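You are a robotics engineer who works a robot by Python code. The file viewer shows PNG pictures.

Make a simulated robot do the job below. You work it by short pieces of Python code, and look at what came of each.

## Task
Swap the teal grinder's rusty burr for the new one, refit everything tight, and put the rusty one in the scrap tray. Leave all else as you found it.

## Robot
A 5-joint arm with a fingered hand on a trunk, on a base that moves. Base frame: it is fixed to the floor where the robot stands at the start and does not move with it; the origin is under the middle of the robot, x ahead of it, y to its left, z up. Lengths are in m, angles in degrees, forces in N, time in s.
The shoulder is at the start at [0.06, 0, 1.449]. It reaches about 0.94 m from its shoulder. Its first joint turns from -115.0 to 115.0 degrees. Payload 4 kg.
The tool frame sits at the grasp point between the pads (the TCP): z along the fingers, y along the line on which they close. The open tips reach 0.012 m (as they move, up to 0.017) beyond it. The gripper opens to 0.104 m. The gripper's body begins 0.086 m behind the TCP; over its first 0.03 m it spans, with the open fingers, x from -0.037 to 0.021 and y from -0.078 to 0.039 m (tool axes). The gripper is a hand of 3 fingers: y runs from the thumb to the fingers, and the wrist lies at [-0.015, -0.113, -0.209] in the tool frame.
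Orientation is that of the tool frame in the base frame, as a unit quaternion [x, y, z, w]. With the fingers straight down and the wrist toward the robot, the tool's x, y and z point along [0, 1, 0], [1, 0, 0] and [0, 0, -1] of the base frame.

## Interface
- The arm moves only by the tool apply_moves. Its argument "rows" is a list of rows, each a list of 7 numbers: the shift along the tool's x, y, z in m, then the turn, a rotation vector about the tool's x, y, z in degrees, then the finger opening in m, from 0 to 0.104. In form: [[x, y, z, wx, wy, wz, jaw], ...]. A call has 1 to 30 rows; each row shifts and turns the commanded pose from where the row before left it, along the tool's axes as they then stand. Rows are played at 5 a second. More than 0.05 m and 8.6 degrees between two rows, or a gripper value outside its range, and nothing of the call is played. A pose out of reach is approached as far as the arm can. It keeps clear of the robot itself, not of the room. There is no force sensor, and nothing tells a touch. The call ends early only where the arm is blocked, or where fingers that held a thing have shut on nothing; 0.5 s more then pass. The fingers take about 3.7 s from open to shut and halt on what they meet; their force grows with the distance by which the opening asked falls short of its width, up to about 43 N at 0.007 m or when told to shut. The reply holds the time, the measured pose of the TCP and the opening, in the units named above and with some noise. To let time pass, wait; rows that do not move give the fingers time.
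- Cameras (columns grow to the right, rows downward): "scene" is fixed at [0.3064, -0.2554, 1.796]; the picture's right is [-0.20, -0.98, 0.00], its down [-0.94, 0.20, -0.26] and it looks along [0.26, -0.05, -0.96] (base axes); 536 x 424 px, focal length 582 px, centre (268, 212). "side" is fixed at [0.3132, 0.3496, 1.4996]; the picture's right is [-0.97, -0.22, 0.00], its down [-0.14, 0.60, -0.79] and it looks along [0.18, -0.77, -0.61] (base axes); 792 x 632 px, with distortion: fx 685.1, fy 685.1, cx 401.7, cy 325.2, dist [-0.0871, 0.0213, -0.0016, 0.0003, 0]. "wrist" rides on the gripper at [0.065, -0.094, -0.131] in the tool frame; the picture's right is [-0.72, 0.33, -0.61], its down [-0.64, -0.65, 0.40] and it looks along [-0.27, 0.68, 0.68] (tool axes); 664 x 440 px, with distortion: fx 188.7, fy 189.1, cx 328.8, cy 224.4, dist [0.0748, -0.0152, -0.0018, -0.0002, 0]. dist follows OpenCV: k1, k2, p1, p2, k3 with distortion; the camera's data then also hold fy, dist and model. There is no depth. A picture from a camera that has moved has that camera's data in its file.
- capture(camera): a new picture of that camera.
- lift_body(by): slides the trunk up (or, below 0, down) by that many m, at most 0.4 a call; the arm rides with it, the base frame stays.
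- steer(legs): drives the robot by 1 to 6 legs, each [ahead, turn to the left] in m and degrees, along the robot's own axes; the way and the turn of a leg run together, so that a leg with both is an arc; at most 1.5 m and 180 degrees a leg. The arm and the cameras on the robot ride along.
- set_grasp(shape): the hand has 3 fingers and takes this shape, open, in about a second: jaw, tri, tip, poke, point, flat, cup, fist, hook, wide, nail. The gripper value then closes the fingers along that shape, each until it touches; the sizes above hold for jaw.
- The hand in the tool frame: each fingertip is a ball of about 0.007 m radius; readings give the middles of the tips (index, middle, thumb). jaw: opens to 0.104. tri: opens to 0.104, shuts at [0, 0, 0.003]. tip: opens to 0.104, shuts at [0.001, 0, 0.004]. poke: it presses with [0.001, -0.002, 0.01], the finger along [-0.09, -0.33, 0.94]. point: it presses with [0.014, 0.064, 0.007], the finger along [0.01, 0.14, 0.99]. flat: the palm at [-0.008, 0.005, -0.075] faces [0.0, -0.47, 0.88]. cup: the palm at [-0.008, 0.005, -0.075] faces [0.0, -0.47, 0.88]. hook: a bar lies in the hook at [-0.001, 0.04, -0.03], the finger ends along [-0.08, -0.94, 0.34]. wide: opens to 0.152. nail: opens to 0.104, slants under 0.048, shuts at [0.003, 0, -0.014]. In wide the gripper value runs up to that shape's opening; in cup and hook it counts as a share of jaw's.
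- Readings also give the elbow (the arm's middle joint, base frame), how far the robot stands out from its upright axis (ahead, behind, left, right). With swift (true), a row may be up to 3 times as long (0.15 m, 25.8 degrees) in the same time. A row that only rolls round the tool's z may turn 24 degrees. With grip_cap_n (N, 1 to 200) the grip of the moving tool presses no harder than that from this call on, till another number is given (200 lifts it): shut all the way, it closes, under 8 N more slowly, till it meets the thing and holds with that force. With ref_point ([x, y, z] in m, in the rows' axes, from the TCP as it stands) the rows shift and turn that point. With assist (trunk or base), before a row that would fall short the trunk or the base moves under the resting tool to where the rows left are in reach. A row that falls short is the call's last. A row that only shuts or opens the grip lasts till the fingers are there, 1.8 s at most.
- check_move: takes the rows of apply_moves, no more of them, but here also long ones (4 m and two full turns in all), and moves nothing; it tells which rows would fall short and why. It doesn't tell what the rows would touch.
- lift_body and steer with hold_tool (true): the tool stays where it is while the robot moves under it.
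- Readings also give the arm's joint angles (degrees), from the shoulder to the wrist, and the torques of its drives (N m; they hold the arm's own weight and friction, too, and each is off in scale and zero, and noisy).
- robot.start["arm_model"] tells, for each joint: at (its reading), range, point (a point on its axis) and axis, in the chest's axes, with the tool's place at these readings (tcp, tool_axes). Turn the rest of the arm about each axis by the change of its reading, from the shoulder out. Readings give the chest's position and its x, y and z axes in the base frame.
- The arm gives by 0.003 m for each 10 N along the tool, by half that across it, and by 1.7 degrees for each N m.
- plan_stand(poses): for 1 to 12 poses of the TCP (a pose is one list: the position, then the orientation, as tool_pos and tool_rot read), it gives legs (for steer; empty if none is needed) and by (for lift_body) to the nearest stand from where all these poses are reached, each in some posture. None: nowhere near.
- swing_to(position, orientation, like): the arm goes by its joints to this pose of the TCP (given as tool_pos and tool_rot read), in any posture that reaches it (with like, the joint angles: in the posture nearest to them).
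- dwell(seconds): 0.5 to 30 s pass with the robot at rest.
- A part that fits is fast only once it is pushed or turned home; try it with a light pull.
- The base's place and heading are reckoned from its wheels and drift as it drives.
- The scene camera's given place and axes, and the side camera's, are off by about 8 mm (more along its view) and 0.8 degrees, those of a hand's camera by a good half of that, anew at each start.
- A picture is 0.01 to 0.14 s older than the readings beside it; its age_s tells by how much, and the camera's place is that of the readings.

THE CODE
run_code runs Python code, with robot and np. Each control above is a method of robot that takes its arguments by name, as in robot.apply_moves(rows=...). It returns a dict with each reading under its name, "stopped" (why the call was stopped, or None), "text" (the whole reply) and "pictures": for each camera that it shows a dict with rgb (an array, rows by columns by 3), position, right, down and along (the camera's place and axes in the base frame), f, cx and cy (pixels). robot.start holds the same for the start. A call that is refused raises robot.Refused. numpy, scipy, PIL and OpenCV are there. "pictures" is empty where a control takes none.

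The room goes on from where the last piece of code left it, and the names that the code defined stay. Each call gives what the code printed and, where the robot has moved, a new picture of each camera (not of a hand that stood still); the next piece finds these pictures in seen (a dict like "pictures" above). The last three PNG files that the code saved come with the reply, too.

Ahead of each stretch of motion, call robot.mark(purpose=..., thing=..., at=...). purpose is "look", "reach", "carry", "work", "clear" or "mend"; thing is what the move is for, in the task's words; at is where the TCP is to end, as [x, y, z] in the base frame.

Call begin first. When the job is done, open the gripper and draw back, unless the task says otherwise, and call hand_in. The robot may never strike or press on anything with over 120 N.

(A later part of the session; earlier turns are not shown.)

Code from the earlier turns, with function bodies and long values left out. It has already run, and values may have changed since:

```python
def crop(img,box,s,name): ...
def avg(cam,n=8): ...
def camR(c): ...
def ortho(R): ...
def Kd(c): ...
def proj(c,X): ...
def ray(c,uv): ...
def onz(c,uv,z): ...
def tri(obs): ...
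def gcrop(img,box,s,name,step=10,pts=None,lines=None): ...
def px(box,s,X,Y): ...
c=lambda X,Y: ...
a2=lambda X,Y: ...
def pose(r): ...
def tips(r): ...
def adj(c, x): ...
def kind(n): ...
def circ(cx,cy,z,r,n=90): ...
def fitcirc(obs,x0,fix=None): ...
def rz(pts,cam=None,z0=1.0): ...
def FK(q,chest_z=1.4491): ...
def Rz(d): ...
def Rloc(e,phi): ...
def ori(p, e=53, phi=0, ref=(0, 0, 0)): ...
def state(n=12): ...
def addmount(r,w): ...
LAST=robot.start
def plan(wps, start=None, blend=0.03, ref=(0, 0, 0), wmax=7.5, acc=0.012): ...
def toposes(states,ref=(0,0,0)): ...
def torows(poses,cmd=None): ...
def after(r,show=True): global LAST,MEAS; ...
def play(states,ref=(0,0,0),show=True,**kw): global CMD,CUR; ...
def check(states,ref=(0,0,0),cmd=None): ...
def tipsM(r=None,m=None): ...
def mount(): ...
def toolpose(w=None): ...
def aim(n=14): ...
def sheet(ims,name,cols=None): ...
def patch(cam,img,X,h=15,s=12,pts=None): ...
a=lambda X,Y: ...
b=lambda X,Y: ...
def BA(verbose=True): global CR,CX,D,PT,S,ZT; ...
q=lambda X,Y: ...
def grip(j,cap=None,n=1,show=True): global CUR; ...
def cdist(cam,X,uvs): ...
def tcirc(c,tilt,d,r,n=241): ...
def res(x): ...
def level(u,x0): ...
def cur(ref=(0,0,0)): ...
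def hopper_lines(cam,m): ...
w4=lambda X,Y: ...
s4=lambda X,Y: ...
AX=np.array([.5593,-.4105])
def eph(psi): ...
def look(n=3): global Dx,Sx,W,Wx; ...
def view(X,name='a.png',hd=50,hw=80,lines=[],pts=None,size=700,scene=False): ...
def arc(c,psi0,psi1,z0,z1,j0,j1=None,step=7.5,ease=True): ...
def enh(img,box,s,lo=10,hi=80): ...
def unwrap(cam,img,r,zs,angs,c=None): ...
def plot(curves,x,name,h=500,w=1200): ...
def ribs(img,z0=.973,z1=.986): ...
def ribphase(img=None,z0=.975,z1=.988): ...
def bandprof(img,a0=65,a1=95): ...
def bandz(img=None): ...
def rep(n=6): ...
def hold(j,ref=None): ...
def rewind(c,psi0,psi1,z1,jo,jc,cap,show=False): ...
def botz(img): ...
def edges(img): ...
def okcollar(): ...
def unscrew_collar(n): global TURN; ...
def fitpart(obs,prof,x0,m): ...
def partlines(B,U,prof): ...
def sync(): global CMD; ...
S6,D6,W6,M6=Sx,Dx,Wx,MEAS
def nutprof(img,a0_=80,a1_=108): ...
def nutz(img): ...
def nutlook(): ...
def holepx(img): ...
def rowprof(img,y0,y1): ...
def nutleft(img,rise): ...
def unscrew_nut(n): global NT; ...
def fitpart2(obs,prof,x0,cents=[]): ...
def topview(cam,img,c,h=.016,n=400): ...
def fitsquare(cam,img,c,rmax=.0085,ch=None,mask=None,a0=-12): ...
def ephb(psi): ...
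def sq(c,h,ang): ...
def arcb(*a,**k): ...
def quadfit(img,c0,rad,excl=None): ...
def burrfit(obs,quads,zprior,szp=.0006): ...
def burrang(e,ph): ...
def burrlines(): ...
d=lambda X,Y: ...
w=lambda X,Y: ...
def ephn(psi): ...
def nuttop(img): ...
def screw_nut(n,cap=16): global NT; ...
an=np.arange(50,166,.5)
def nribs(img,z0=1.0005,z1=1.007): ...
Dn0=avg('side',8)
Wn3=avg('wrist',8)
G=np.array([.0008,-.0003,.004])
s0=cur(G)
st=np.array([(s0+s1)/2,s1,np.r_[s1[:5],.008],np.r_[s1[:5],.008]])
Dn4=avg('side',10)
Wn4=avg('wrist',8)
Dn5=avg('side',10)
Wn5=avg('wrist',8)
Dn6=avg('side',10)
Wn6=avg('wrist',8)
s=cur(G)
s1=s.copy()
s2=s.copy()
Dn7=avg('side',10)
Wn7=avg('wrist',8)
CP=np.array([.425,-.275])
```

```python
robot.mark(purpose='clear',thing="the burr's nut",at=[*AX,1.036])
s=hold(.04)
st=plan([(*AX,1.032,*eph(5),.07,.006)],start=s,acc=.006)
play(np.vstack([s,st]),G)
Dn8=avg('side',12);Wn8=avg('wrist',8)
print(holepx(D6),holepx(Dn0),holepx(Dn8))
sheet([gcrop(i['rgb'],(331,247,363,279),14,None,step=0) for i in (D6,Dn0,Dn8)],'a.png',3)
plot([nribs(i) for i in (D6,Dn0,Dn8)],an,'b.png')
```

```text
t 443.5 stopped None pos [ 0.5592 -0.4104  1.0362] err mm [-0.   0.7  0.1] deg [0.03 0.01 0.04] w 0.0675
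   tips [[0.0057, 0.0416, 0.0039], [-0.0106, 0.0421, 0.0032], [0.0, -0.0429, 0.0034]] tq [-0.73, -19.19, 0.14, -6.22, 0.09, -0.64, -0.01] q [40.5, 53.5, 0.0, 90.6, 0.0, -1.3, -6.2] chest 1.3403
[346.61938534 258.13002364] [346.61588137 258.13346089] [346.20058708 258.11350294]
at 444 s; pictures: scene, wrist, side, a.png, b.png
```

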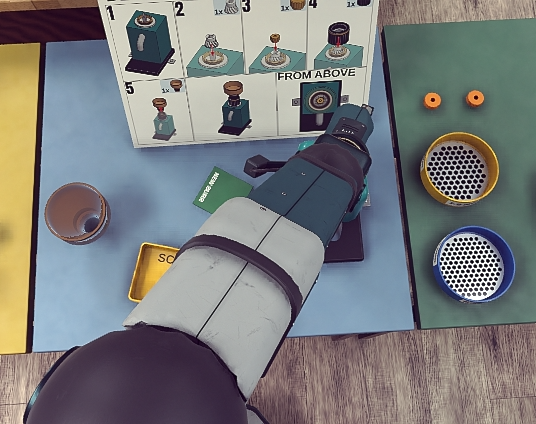

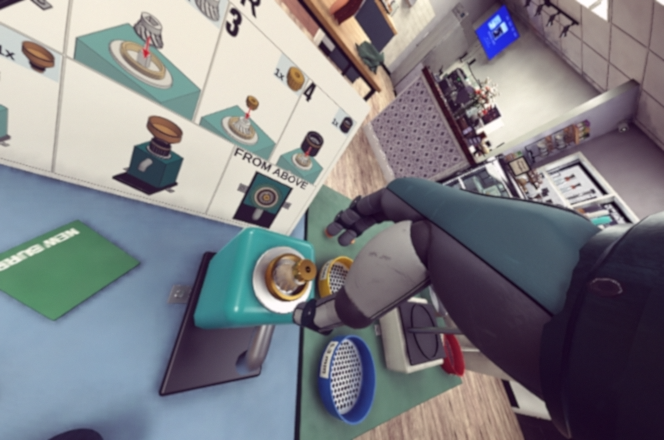

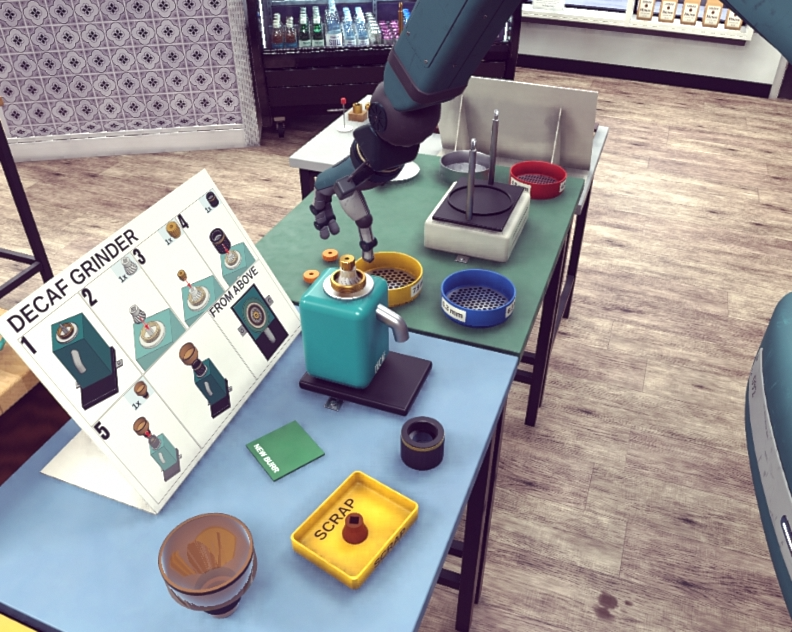

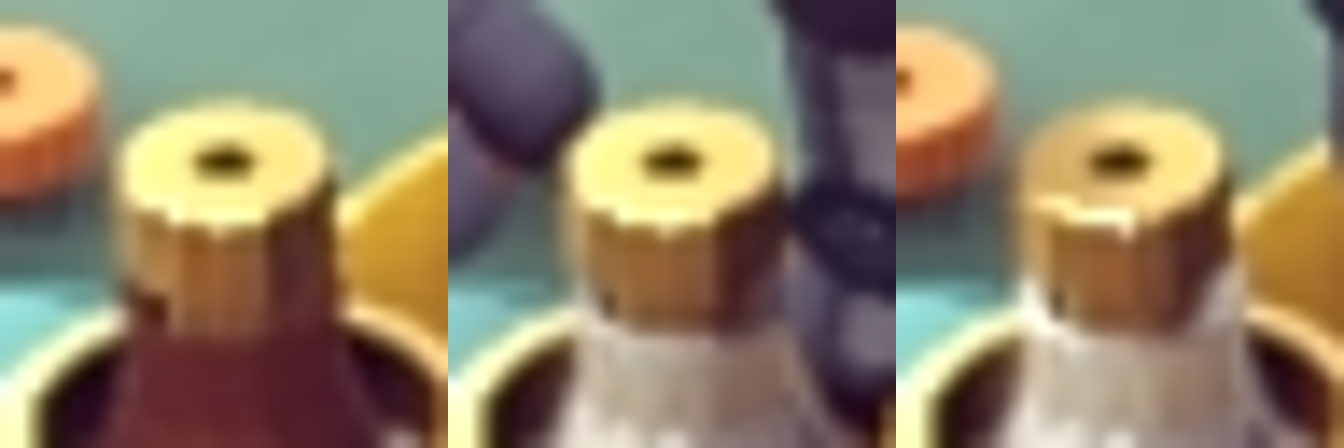

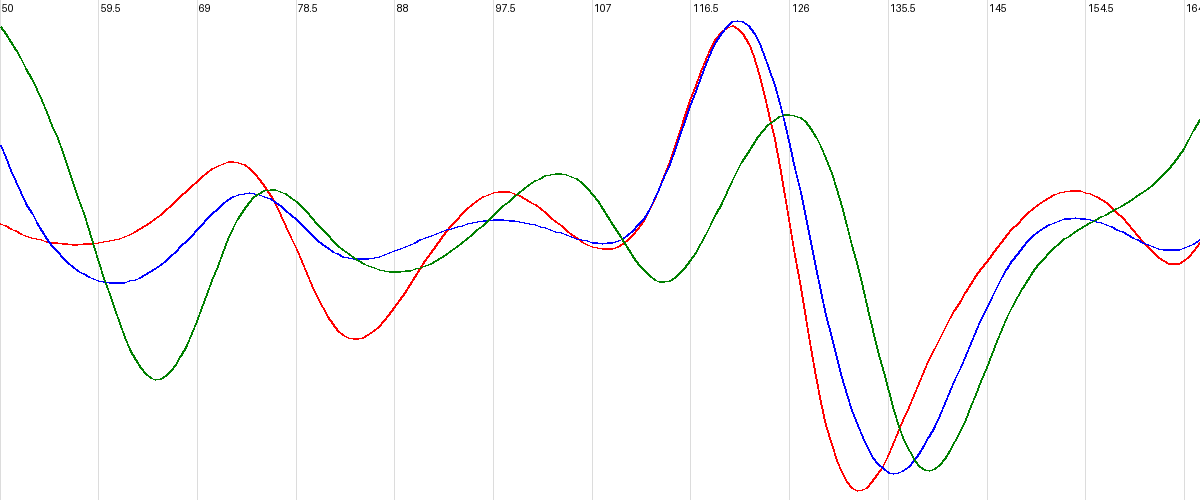

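```python
G=np.array([.0008,.001,.004])
robot.mark(purpose='reach',thing="the burr's nut",at=[*AX,1.008])
st=plan([(*AX,1.004,*eph(22),.028,.005)],start=cur(G),acc=.005)
s=st[-1].copy();s[5]=.008
play(np.vstack([st,s,s]),G,grip_cap_n=28)
robot.mark(purpose='work',thing="the burr's nut",at=[*AX,1.008])
print((tipsM()[:,:2]-AX).round(4).tolist())
Dq=[avg('side',10)];Wq=[avg('wrist',8)]
if LAST['joint torques'][0]<5:
    play(arc(AX,22,8,1.004,1.004,.008,step=6),G)
    print((tipsM()[:,:2]-AX).round(4).tolist())
    Dq.append(avg('side',10));Wq.append(avg('wrist',8))
sheet([gcrop(i['rgb'],(331,247,363,279),14,None,step=0) for i in [Dn8]+Dq]+[gcrop(i['rgb'],(295,238,355,298),7.4,None,step=0) for i in [Wn8]+Wq],'a.png',len(Dq)+1)
plot([nribs(i) for i in [Dn8]+Dq],an,'b.png')
```

```text
t 446.4 stopped None pos [ 0.5578 -0.4094  1.0092] err mm [-0.7  0.4  1.1] deg [ 0.12 -0.08 -0.1 ] w 0.0165
   tips [[0.0069, 0.014, 0.0036], [-0.0115, 0.0131, 0.0026], [0.0002, -0.0123, 0.0015]] tq [0.63, -20.35, 0.09, -6.71, 0.08, -1.0, -0.15] q [39.1, 56.7, 0.0, 91.9, 0.0, -9.0, -27.8] chest 1.3403
[[0.0135, 0.0022], [0.0075, -0.014], [-0.0133, 0.0045]]
t 447.8 stopped None pos [ 0.5599 -0.4074  1.0078] err mm [ 1.6  2.9 -0.3] deg [-0.11 -0.01  0.26] w 0.0161
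   tips [[0.0064, 0.0126, 0.0026], [-0.0113, 0.0141, 0.0022], [-0.0025, -0.013, 0.0018]] tq [3.25, -21.37, 0.11, -6.66, 0.05, -1.01, -0.12] q [40.0, 56.9, 0.0, 89.7, 0.0, -4.2, -10.1] chest 1.3403
[[0.0145, 0.0016], [0.0064, -0.0141], [-0.0119, 0.0077]]
at 448 s; pictures: scene, wrist, side, a.png, b.png
```

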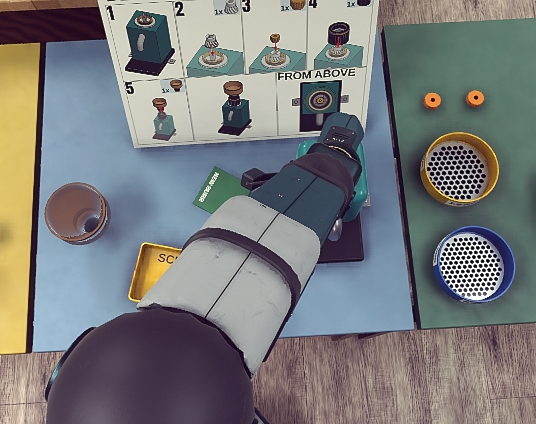

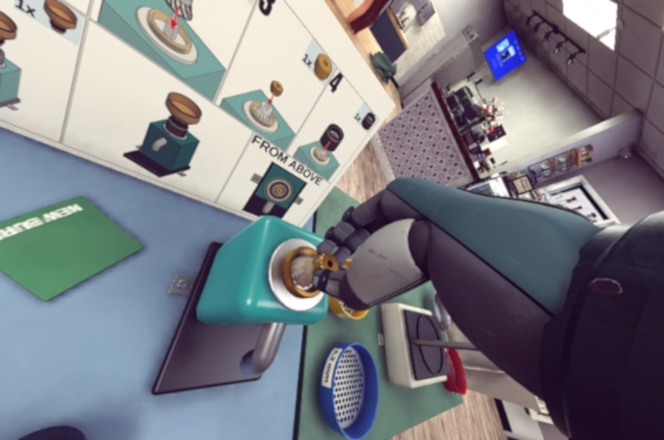

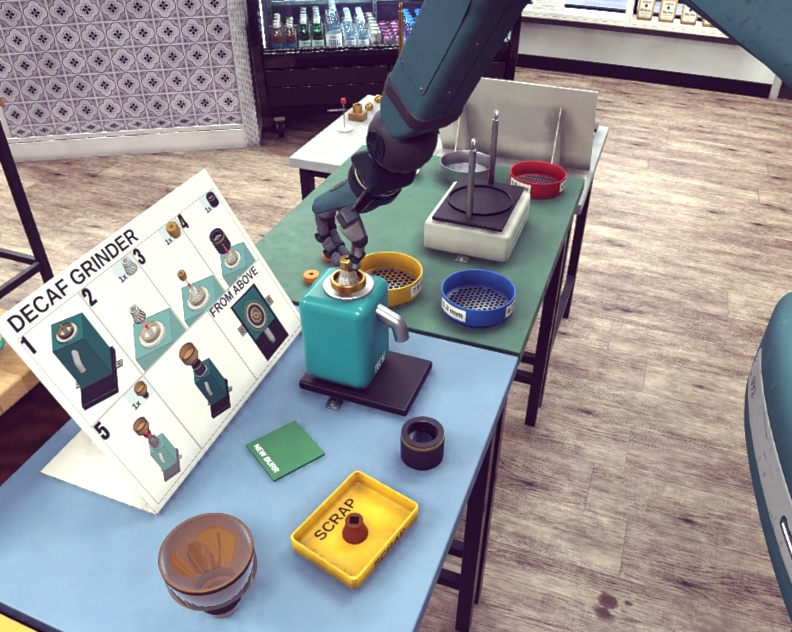

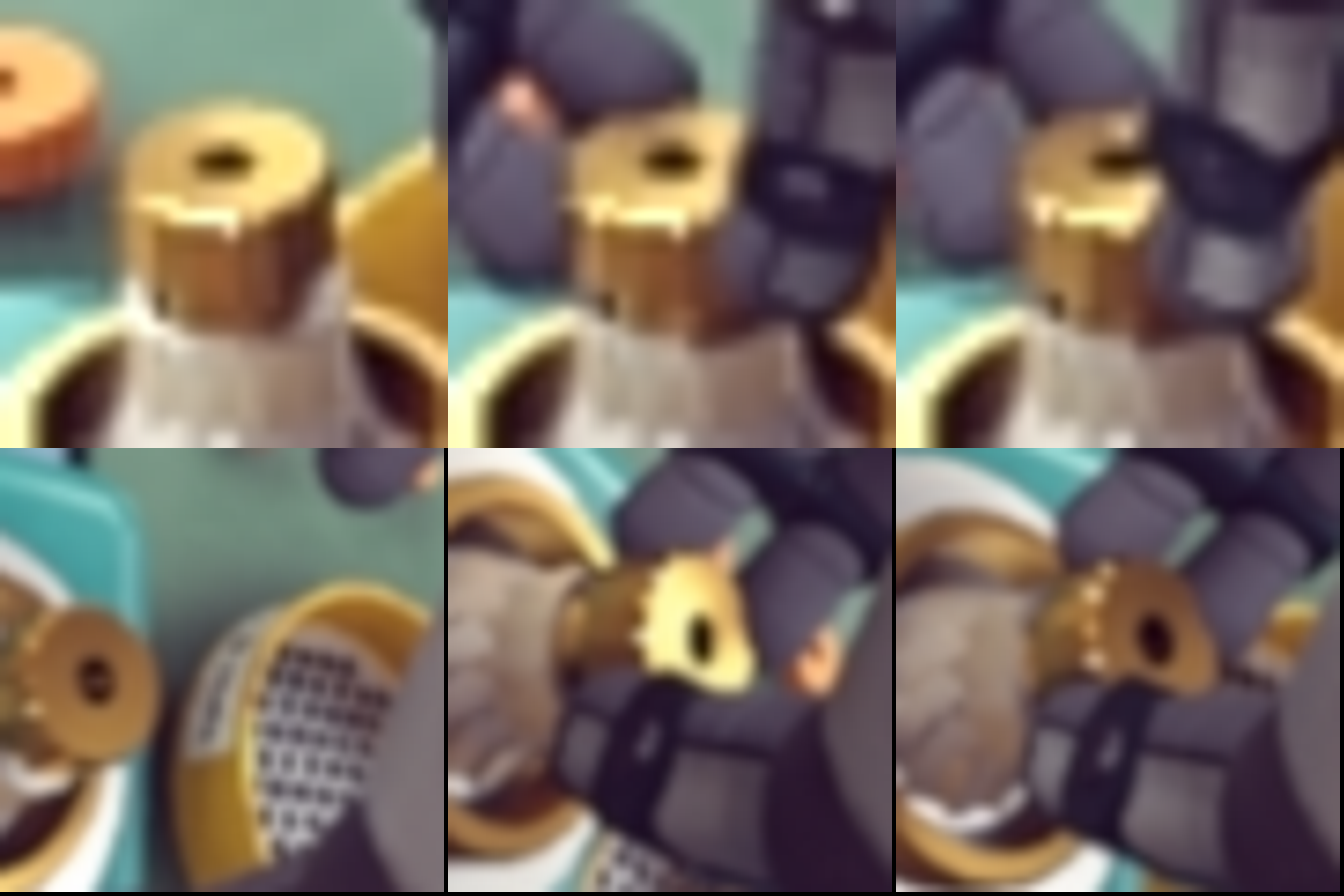

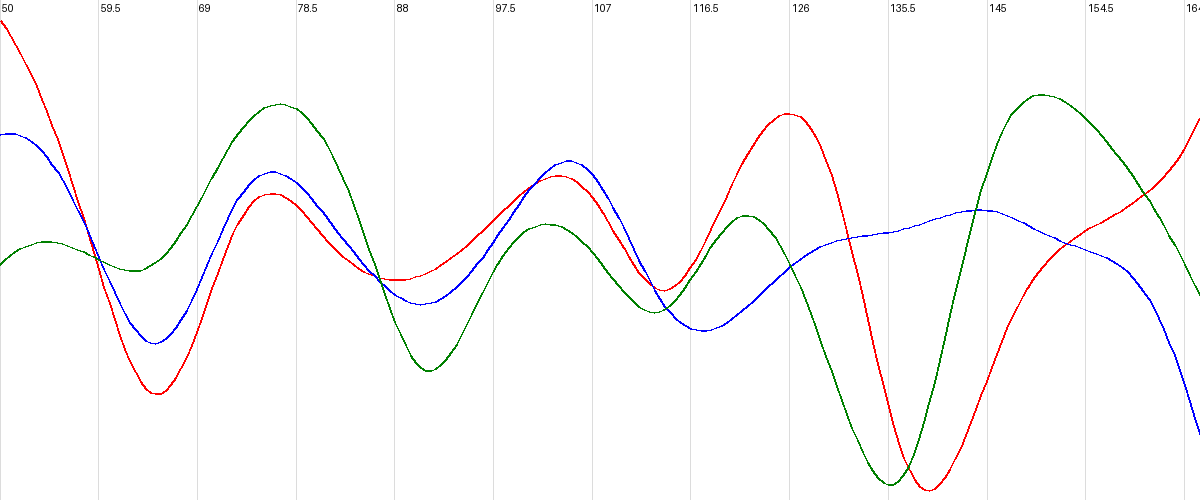

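```python
def nstep(a,b,**kw):
    play(arc(AX,a,b,1.004,1.004,.008,step=6),G,**kw)
    print((tipsM()[:,:2]-AX).round(4).tolist(), np.degrees(np.arctan2(*(tipsM()[:,:2]-AX).T[::-1])).round())
    Dq.append(avg('side',10));Wq.append(avg('wrist',8))
def nshow(k=3):
    sheet([gcrop(i['rgb'],(331,247,363,279),14,None,step=0) for i in Dq[-k:]]+[gcrop(i['rgb'],(305,243,345,283),11.2,None,step=0) for i in Wq[-k:]],'a.png',k)
    plot([nribs(i) for i in Dq[-k:]],an,'b.png')
nstep(8,-2)
if LAST['joint torques'][0]<7: nstep(-2,-11)
nshow()
```

```text
t 448.8 stopped None pos [ 0.5598 -0.4071  1.008 ] err mm [1.8 3.4 0. ] deg [-0.4  -0.2   0.57] w 0.0161
   tips [[0.0063, 0.0143, 0.0031], [-0.0113, 0.0141, 0.0022], [-0.0016, -0.0129, 0.0016]] tq [3.93, -20.49, 0.12, -6.44, 0.05, -0.73, -0.15] q [40.7, 57.0, 0.0, 90.0, 0.0, -4.3, 2.2] chest 1.3402
[[0.0154, -0.0015], [0.0033, -0.0144], [-0.0101, 0.011]] [ -6. -77. 133.]
t 449.8 stopped None pos [ 0.5587 -0.4103  1.0098] err mm [1.1 0.2 1.9] deg [-0.2  -0.15  0.4 ] w 0.0163
   tips [[0.0029, 0.0143, 0.0034], [-0.0117, 0.0119, 0.0013], [0.0021, -0.014, 0.0022]] tq [0.27, -19.93, 0.22, -6.1, 0.04, -0.97, 0.08] q [41.4, 57.0, 0.0, 91.1, 0.0, -6.1, 13.6] chest 1.3406
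[[0.0108, -0.0091], [-0.0023, -0.0162], [-0.0073, 0.0127]] [-40. -98. 120.]
at 450 s; pictures: scene, wrist, side, a.png, b.png
```

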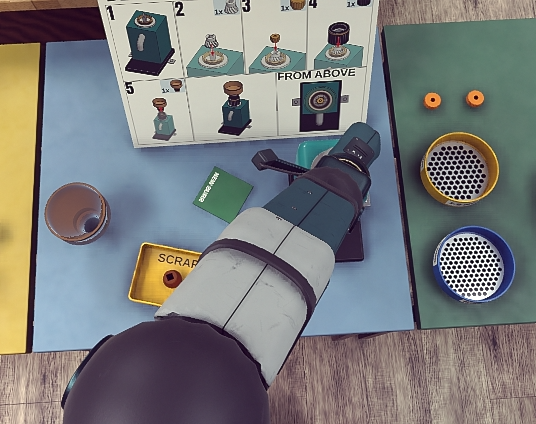

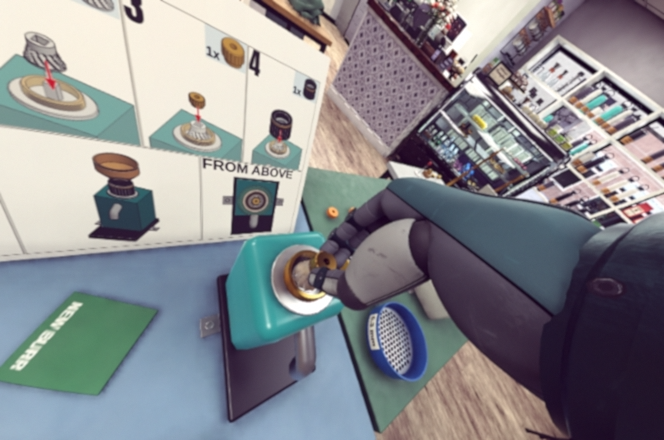

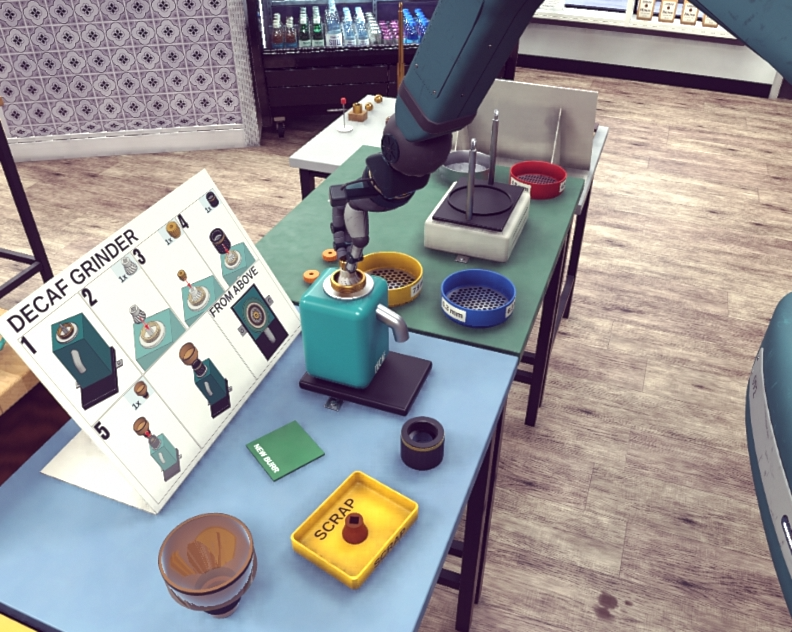

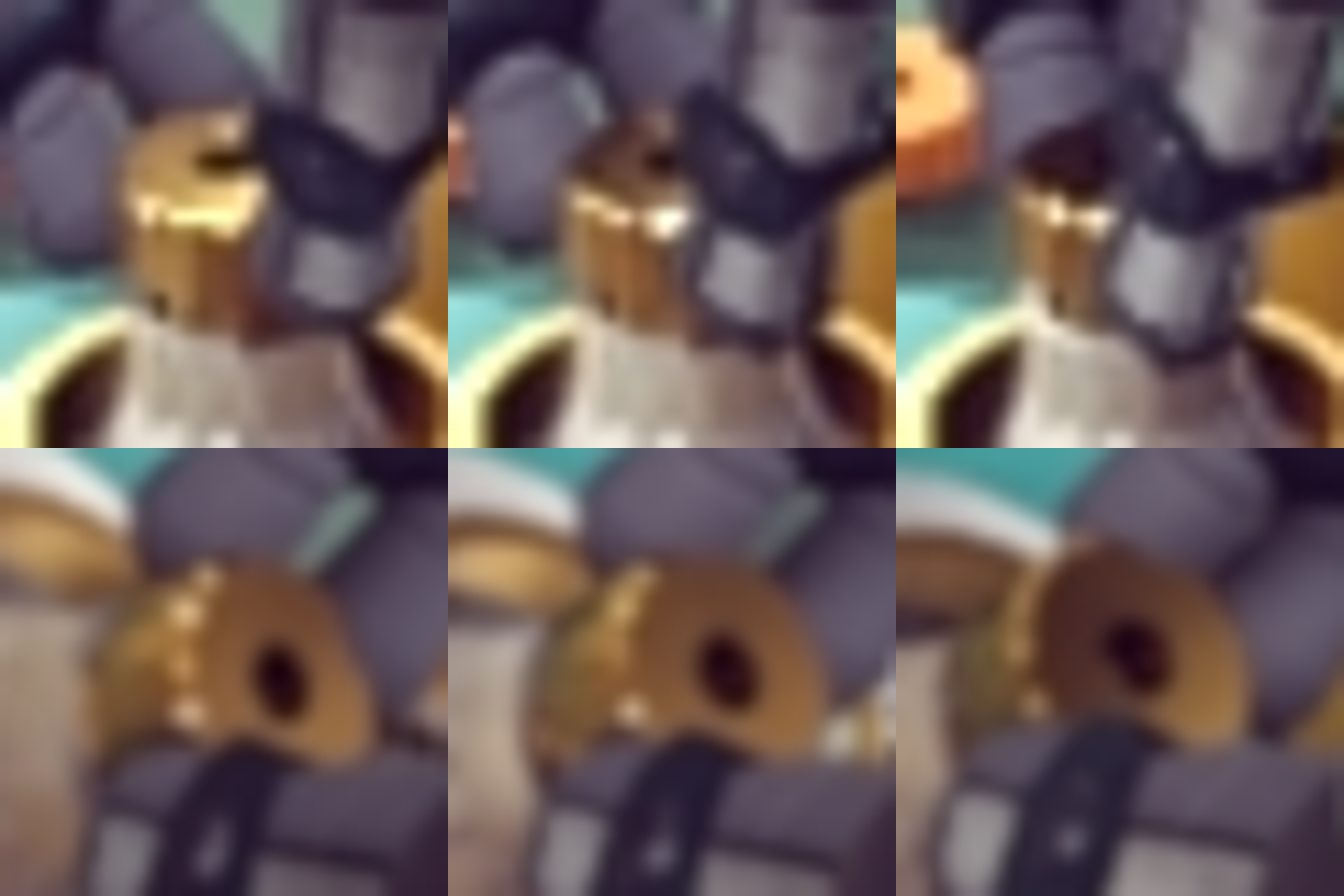

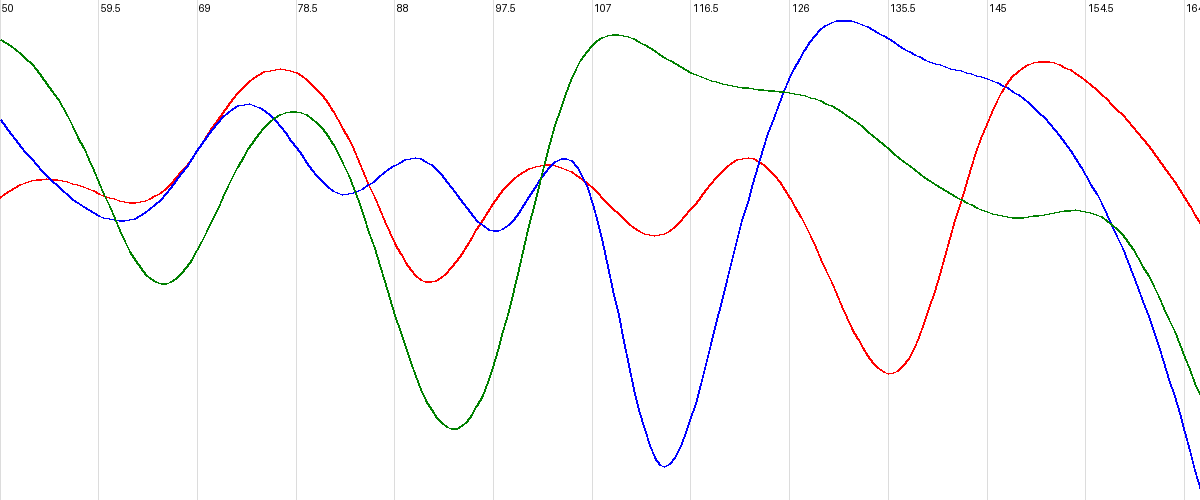

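```python
nstep(-11,-28)
nshow()
```

```text
t 451.3 stopped None pos [ 0.5579 -0.4092  1.0088] err mm [1.2 1.1 1.4] deg [-0.18  0.25  0.47] w 0.0162
   tips [[0.0036, 0.0156, 0.0041], [-0.0109, 0.0126, 0.0023], [-0.0019, -0.0129, 0.0012]] tq [-0.73, -18.62, 0.1, -4.83, 0.05, -0.47, 0.15] q [42.3, 56.9, 0.0, 96.3, 0.0, -16.2, 35.6] chest 1.3407
[[0.0086, -0.0117], [-0.0056, -0.0137], [-0.007, 0.0129]] [ -54. -112.  118.]
at 451 s; pictures: scene, wrist, side, a.png, b.png
```

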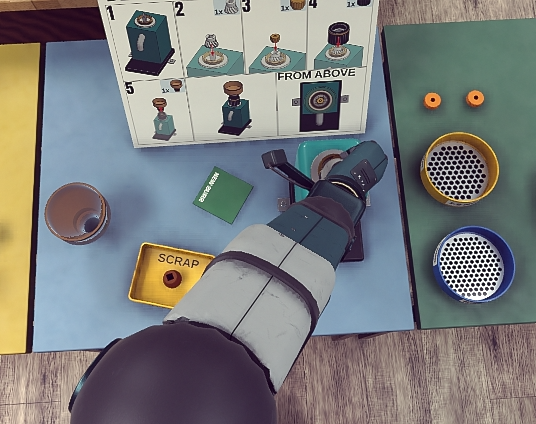

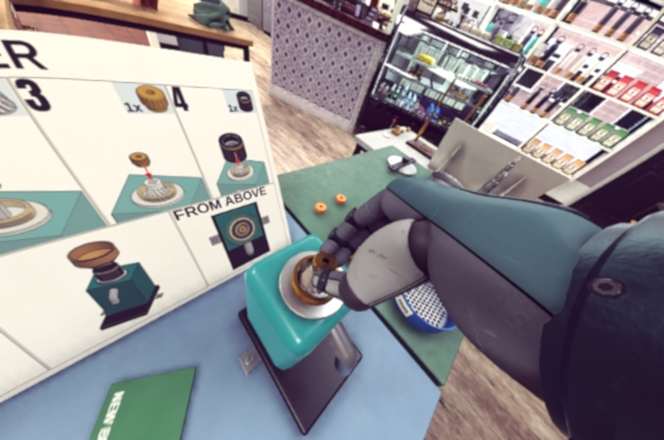

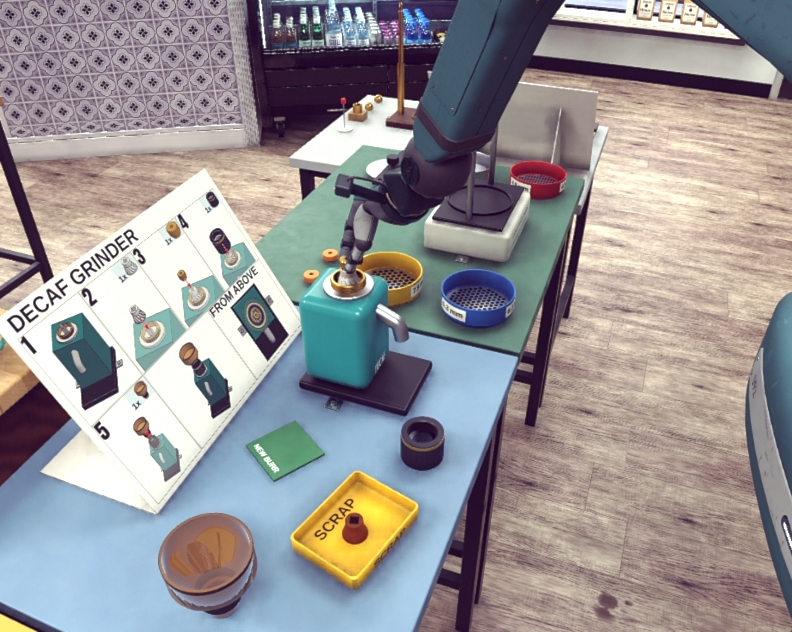

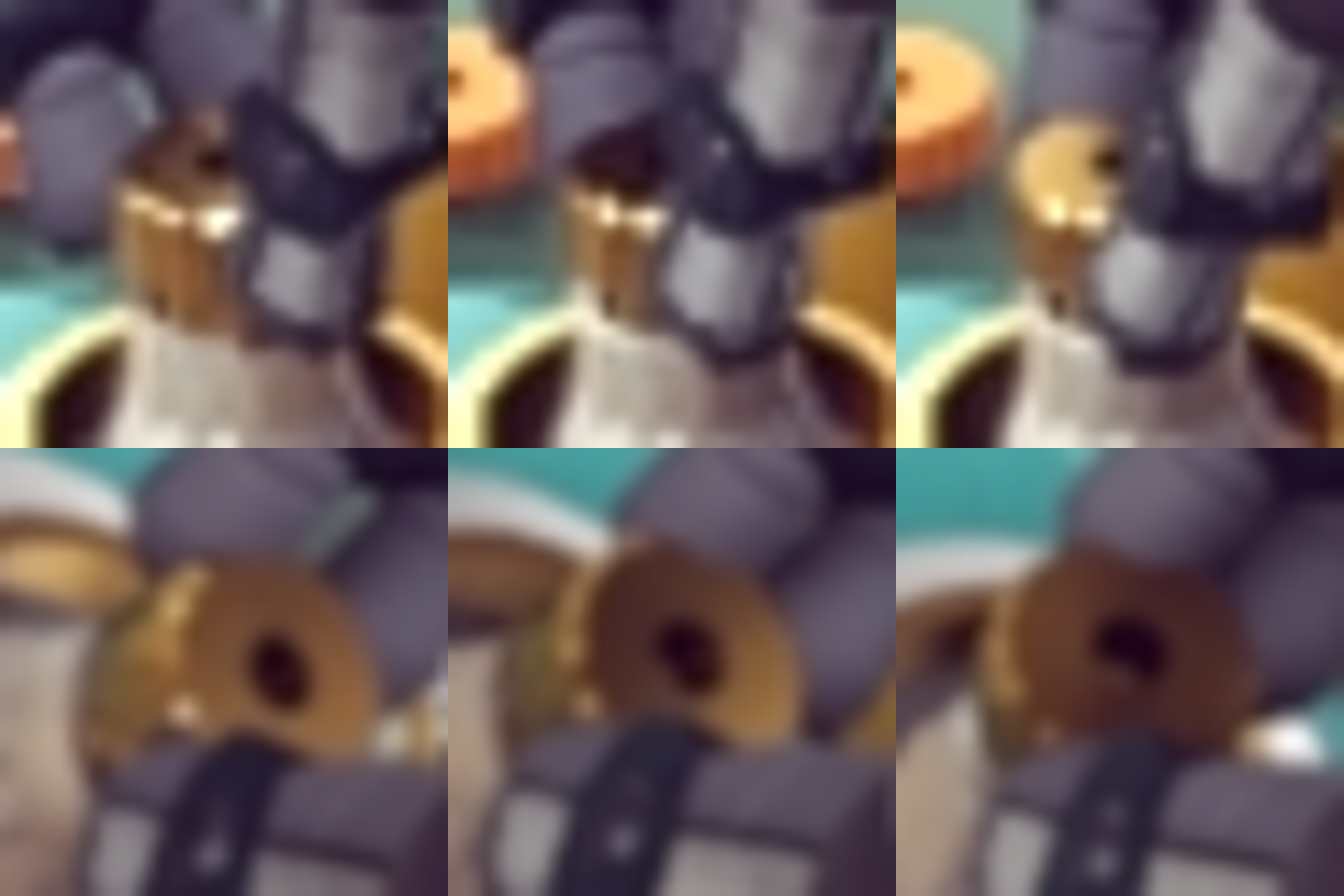

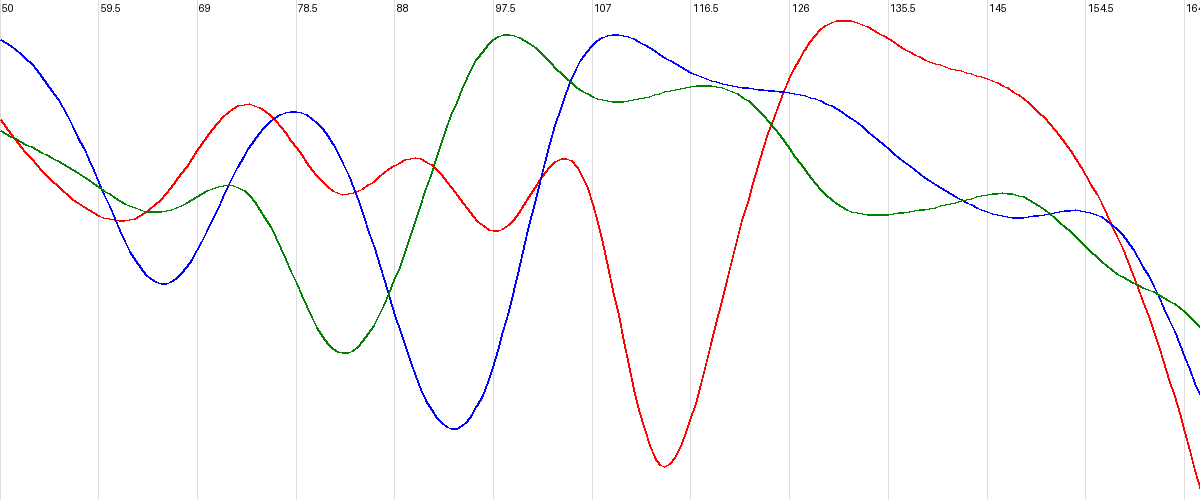

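```python
nstep(-28,-37)
nshow()
```

```text
t 452.4 stopped None pos [ 0.5485 -0.4102  1.0064] err mm [-7.7 -0.2 -0.5] deg [ 0.59  0.15 -0.49] w 0.0148
   tips [[0.0107, 0.0153, 0.0041], [-0.0107, 0.0075, -0.0001], [0.0015, -0.0098, 0.0019]] tq [-6.98, -23.71, 0.05, -10.27, 0.05, -2.89, 0.22] q [43.1, 58.0, 0.0, 101.0, 0.0, -27.4, 49.2] chest 1.3391
[[0.0028, -0.013], [-0.0183, -0.0086], [-0.0101, 0.0103]] [ -78. -155.  134.]
at 452 s; pictures: scene, wrist, side, a.png, b.png
```

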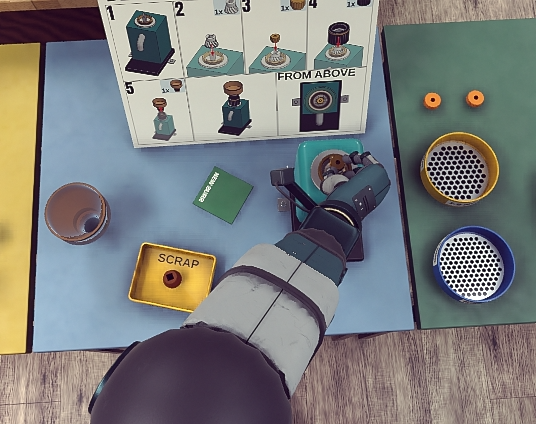

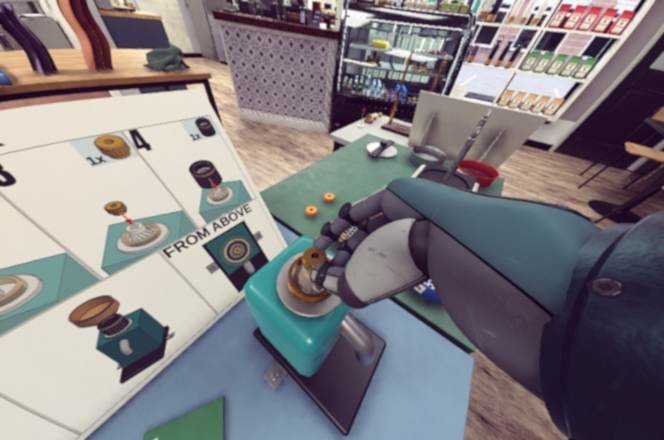

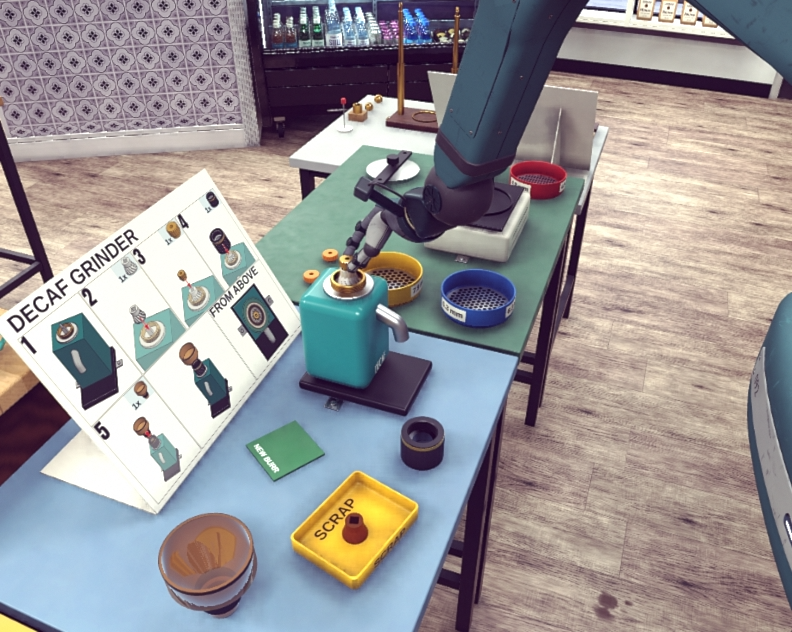

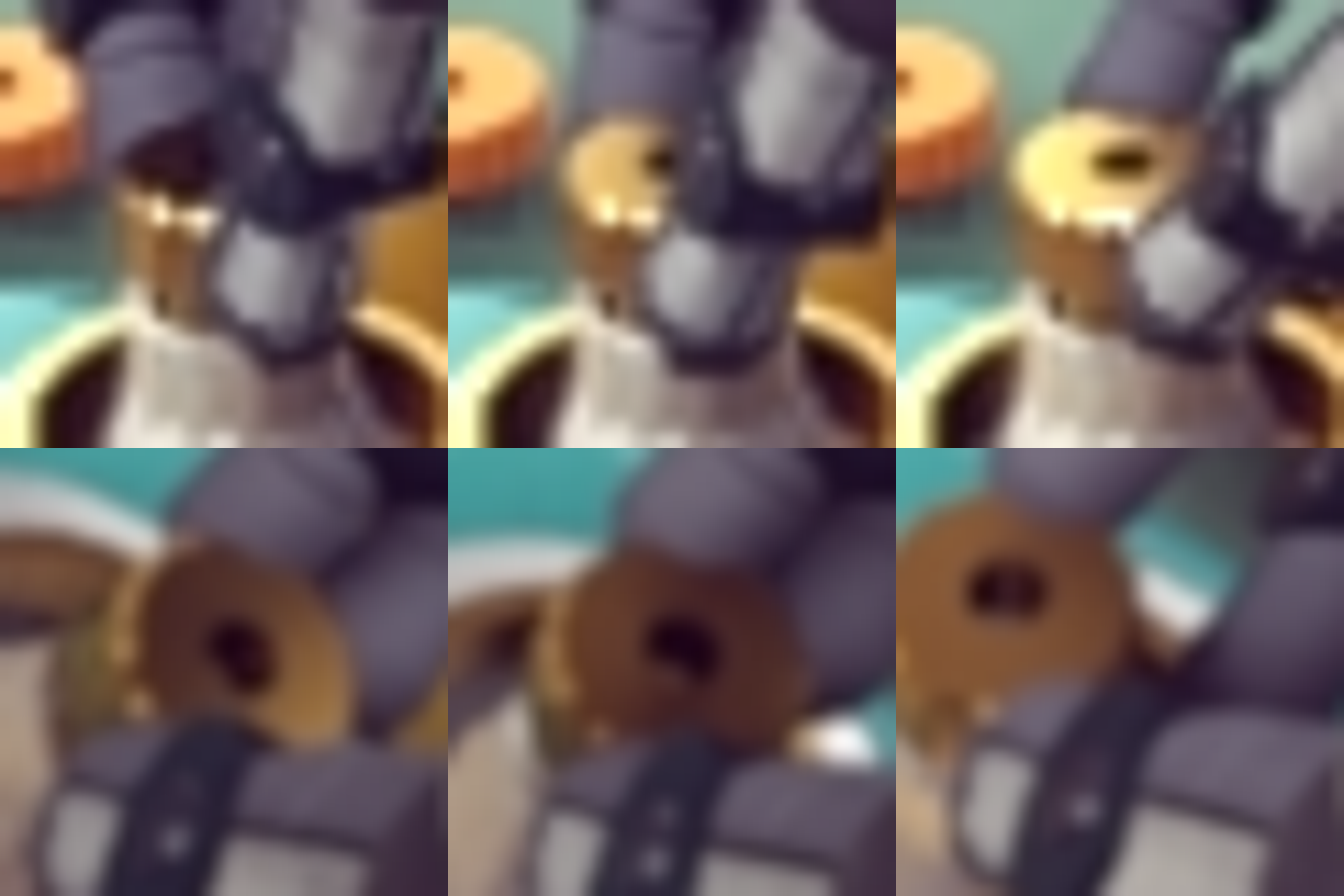

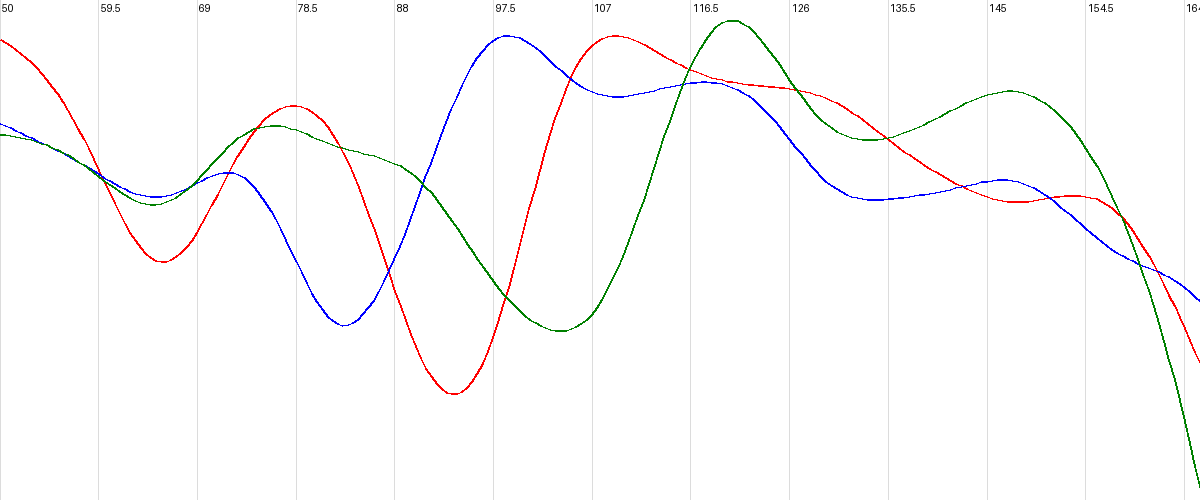

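```python
s0=hold(.032);A=arc(AX,-37,24,1.004,1.004,.032,step=8.2)
play(np.vstack([s0,A]),G)
Dn9=avg('side',16);Wn9=avg('wrist',10)
print(holepx(D6),holepx(Dn0),holepx(Dn8),holepx(Dn9))
sheet([gcrop(i['rgb'],(331,247,363,279),14,None,step=0) for i in (D6,Dn0,Dn8,Dn9)],'a.png',4)
plot([nribs(i) for i in (D6,Dn0,Dn8,Dn9)],an,'b.png')
np.set_printoptions(linewidth=200)
for i in (D6,Dn0,Dn9): print(i['rgb'][253:266,342:352,1].T)
```

```text
t 455.9 stopped None pos [ 0.5569 -0.4088  1.0091] err mm [-1.6  0.8  1. ] deg [-0.13 -0.11  0.05] w 0.0325
   tips [[0.0059, 0.0233, 0.0045], [-0.0112, 0.0227, 0.0038], [-0.0001, -0.0236, 0.0025]] tq [-0.75, -19.78, 0.12, -5.35, 0.02, -0.71, 0.01] q [39.0, 56.6, 0.0, 92.7, 0.0, -10.6, -30.6] chest 1.3403
[346.61938534 258.13002364] [346.61588137 258.13346089] [346.20058708 258.11350294] [346.62604941 258.13480451]
[[165 166 209 255 254 253 252 251 247 157 109 116 123]
 [166 174 238 253 253 250 249 251 255 250 133 113 118]
 [166 182 246 252 244 214 232 248 247 232 112  87  92]
 [170 200 247 249 205 108 166 242 246 245 127  86  90]
 [170 206 246 247 167  60 138 239 247 255 179 105  96]
 [172 212 245 244 146  49 136 238 245 255 150  92  91]
 [173 210 243 244 189  92 156 240 244 255 126  87  89]
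 [171 190 239 241 231 195 229 240 241 231 112  84  86]
 [171 184 237 239 238 234 237 237 213 120  52  46  48]
 [171 175 229 238 236 235 235 233 167  70  45  44  42]]
[[160 164 213 252 252 250 248 247 248 157 101 104 108]
 [166 173 237 251 249 247 246 248 255 252 128 101 105]
 [163 179 245 249 242 212 231 245 248 248 124  96 100]
 [165 198 245 248 204 107 164 240 244 251 135  96  99]
 [166 203 244 246 166  58 136 237 244 255 182 106  97]
 [167 209 244 243 144  48 134 236 242 255 152  94  92]
 [168 204 241 243 188  90 154 238 239 234 120  89  90]
 [166 186 236 241 230 194 228 239 238 216 109  85  86]
 [166 180 235 238 236 234 236 236 210 110  52  50  51]
 [165 170 226 237 235 233 234 232 158  59  34  36  34]]
[[ 62  78 172 253 253 250 248 251 255 235 115  90  94]
 [140 163 235 253 250 246 246 248 251 182  91  87  94]
 [163 181 245 250 243 215 231 244 244 228 109  89  96]
 [166 198 246 248 205 112 164 239 244 255 119  84  93]
 [166 203 245 246 166  61 136 235 242 255 129  77  86]
 [166 206 244 243 145  49 134 235 242 255 188 101  90]
 [167 203 242 243 188  91 155 238 236 186 107  71  72]
 [166 186 238 241 230 194 228 240 234 122  68  68  69]
 [167 181 236 238 236 234 236 237 216 104  70  71  71]
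 [166 171 228 237 235 234 235 233 163  76  63  66  66]]
at 456 s; pictures: scene, wrist, side, a.png, b.png
```

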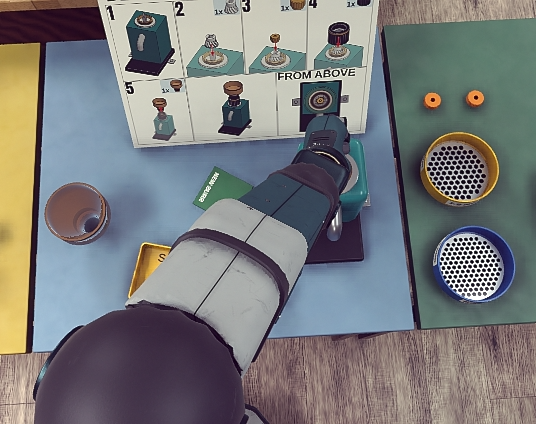

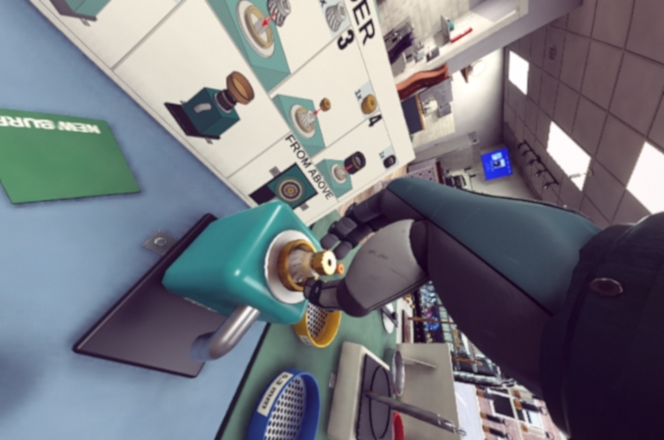

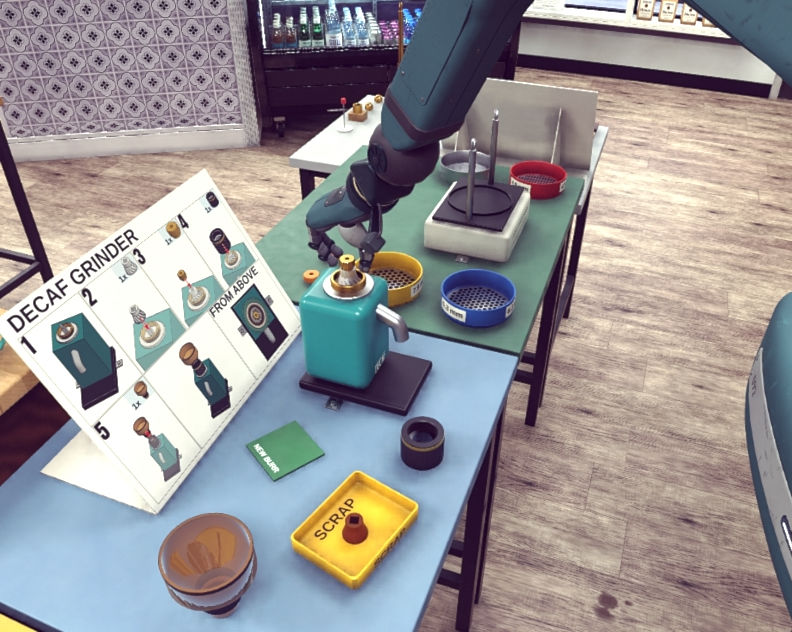

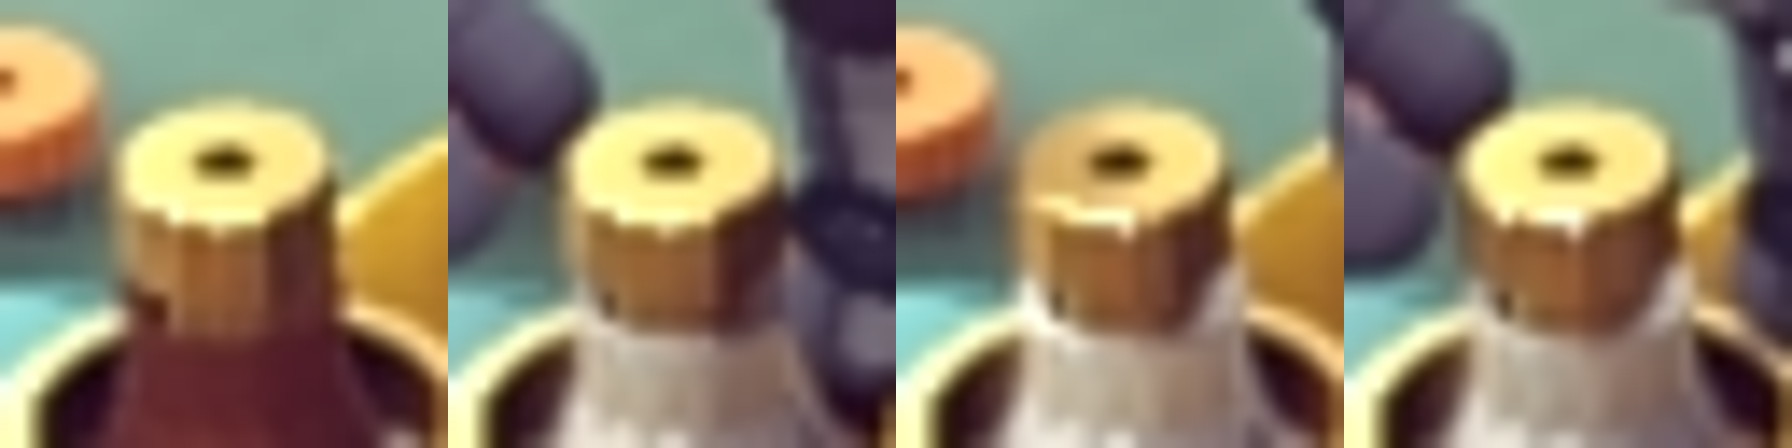

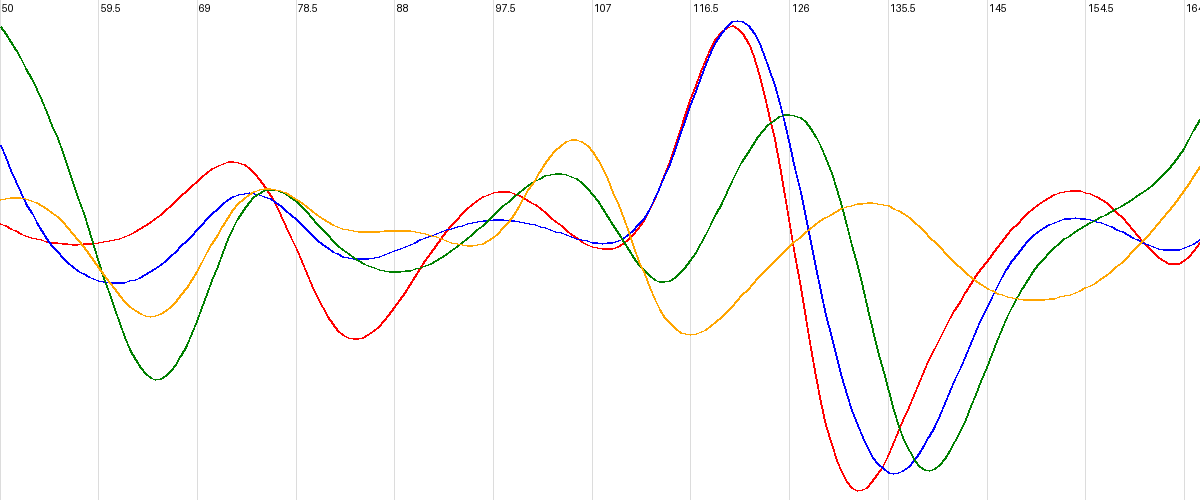

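```python
Dq.append(Dn9);Wq.append(Wn9)
s=hold(.008)
play(np.vstack([s,s,arc(AX,24,-3,1.004,1.004,.008,step=6)]),G,grip_cap_n=30)
print((tipsM()[:,:2]-AX).round(4).tolist(), np.degrees(np.arctan2(*(tipsM()[:,:2]-AX).T[::-1])).round())
Dq.append(avg('side',10));Wq.append(avg('wrist',8))
if abs(LAST['joint torques'][0])<7: nstep(-3,-20)
nshow()
for i in Dq[-3:]: print(i['rgb'][260:265,339:350,1])
```

```text
t 458.6 stopped None pos [ 0.5654 -0.4096  1.0114] err mm [7.5 0.9 3.5] deg [-0.21 -0.45  0.11] w 0.0069
   tips [[0.0056, 0.0067, 0.0036], [-0.0104, 0.011, 0.0044], [0.0108, 0.0035, -0.0029]] tq [9.43, -15.73, 0.17, -0.63, 0.05, 1.53, -0.69] q [40.7, 57.0, 0.0, 89.4, 0.0, -4.0, 4.1] chest 1.3406
[[0.0149, 0.0004], [0.007, -0.0141], [0.016, 0.0062]] [  2. -64.  21.]
[[143 214 241 243 237 231 220 200 187 178 165]
 [114 163 224 255 235 232 227 220 210 187 143]
 [ 97 113 170 245 197 240 255 255 255 168 103]
 [100 103 108 123 105 144 164 129 182 128 147]
 [107 108 104  96  91  92  88  68 104 157 182]]
[[114 200 245 251 248 244 239 235 235 238 240]
 [ 89 143 221 255 251 244 244 242 242 236 234]
 [ 84  95 144 235 182 228 255 255 255 186 122]
 [ 89  92 103 115  91 109 119 129 188 107  68]
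 [ 93  95 103  90  87  89  84  77 101  71  68]]
[[ 30  69  94 106  89  94 106 117 136 168 188]
 [ 34  73 138 196 116 115 135 148 165 169 182]
 [ 40  65 134 230 172 215 247 247 250 162 116]
 [ 60  67  85 119 106 142 162 133 187 103  68]
 [ 88  75  81  96  96  96  91  79 102  68  64]]
at 459 s; pictures: scene, wrist, side, a.png, b.png
```

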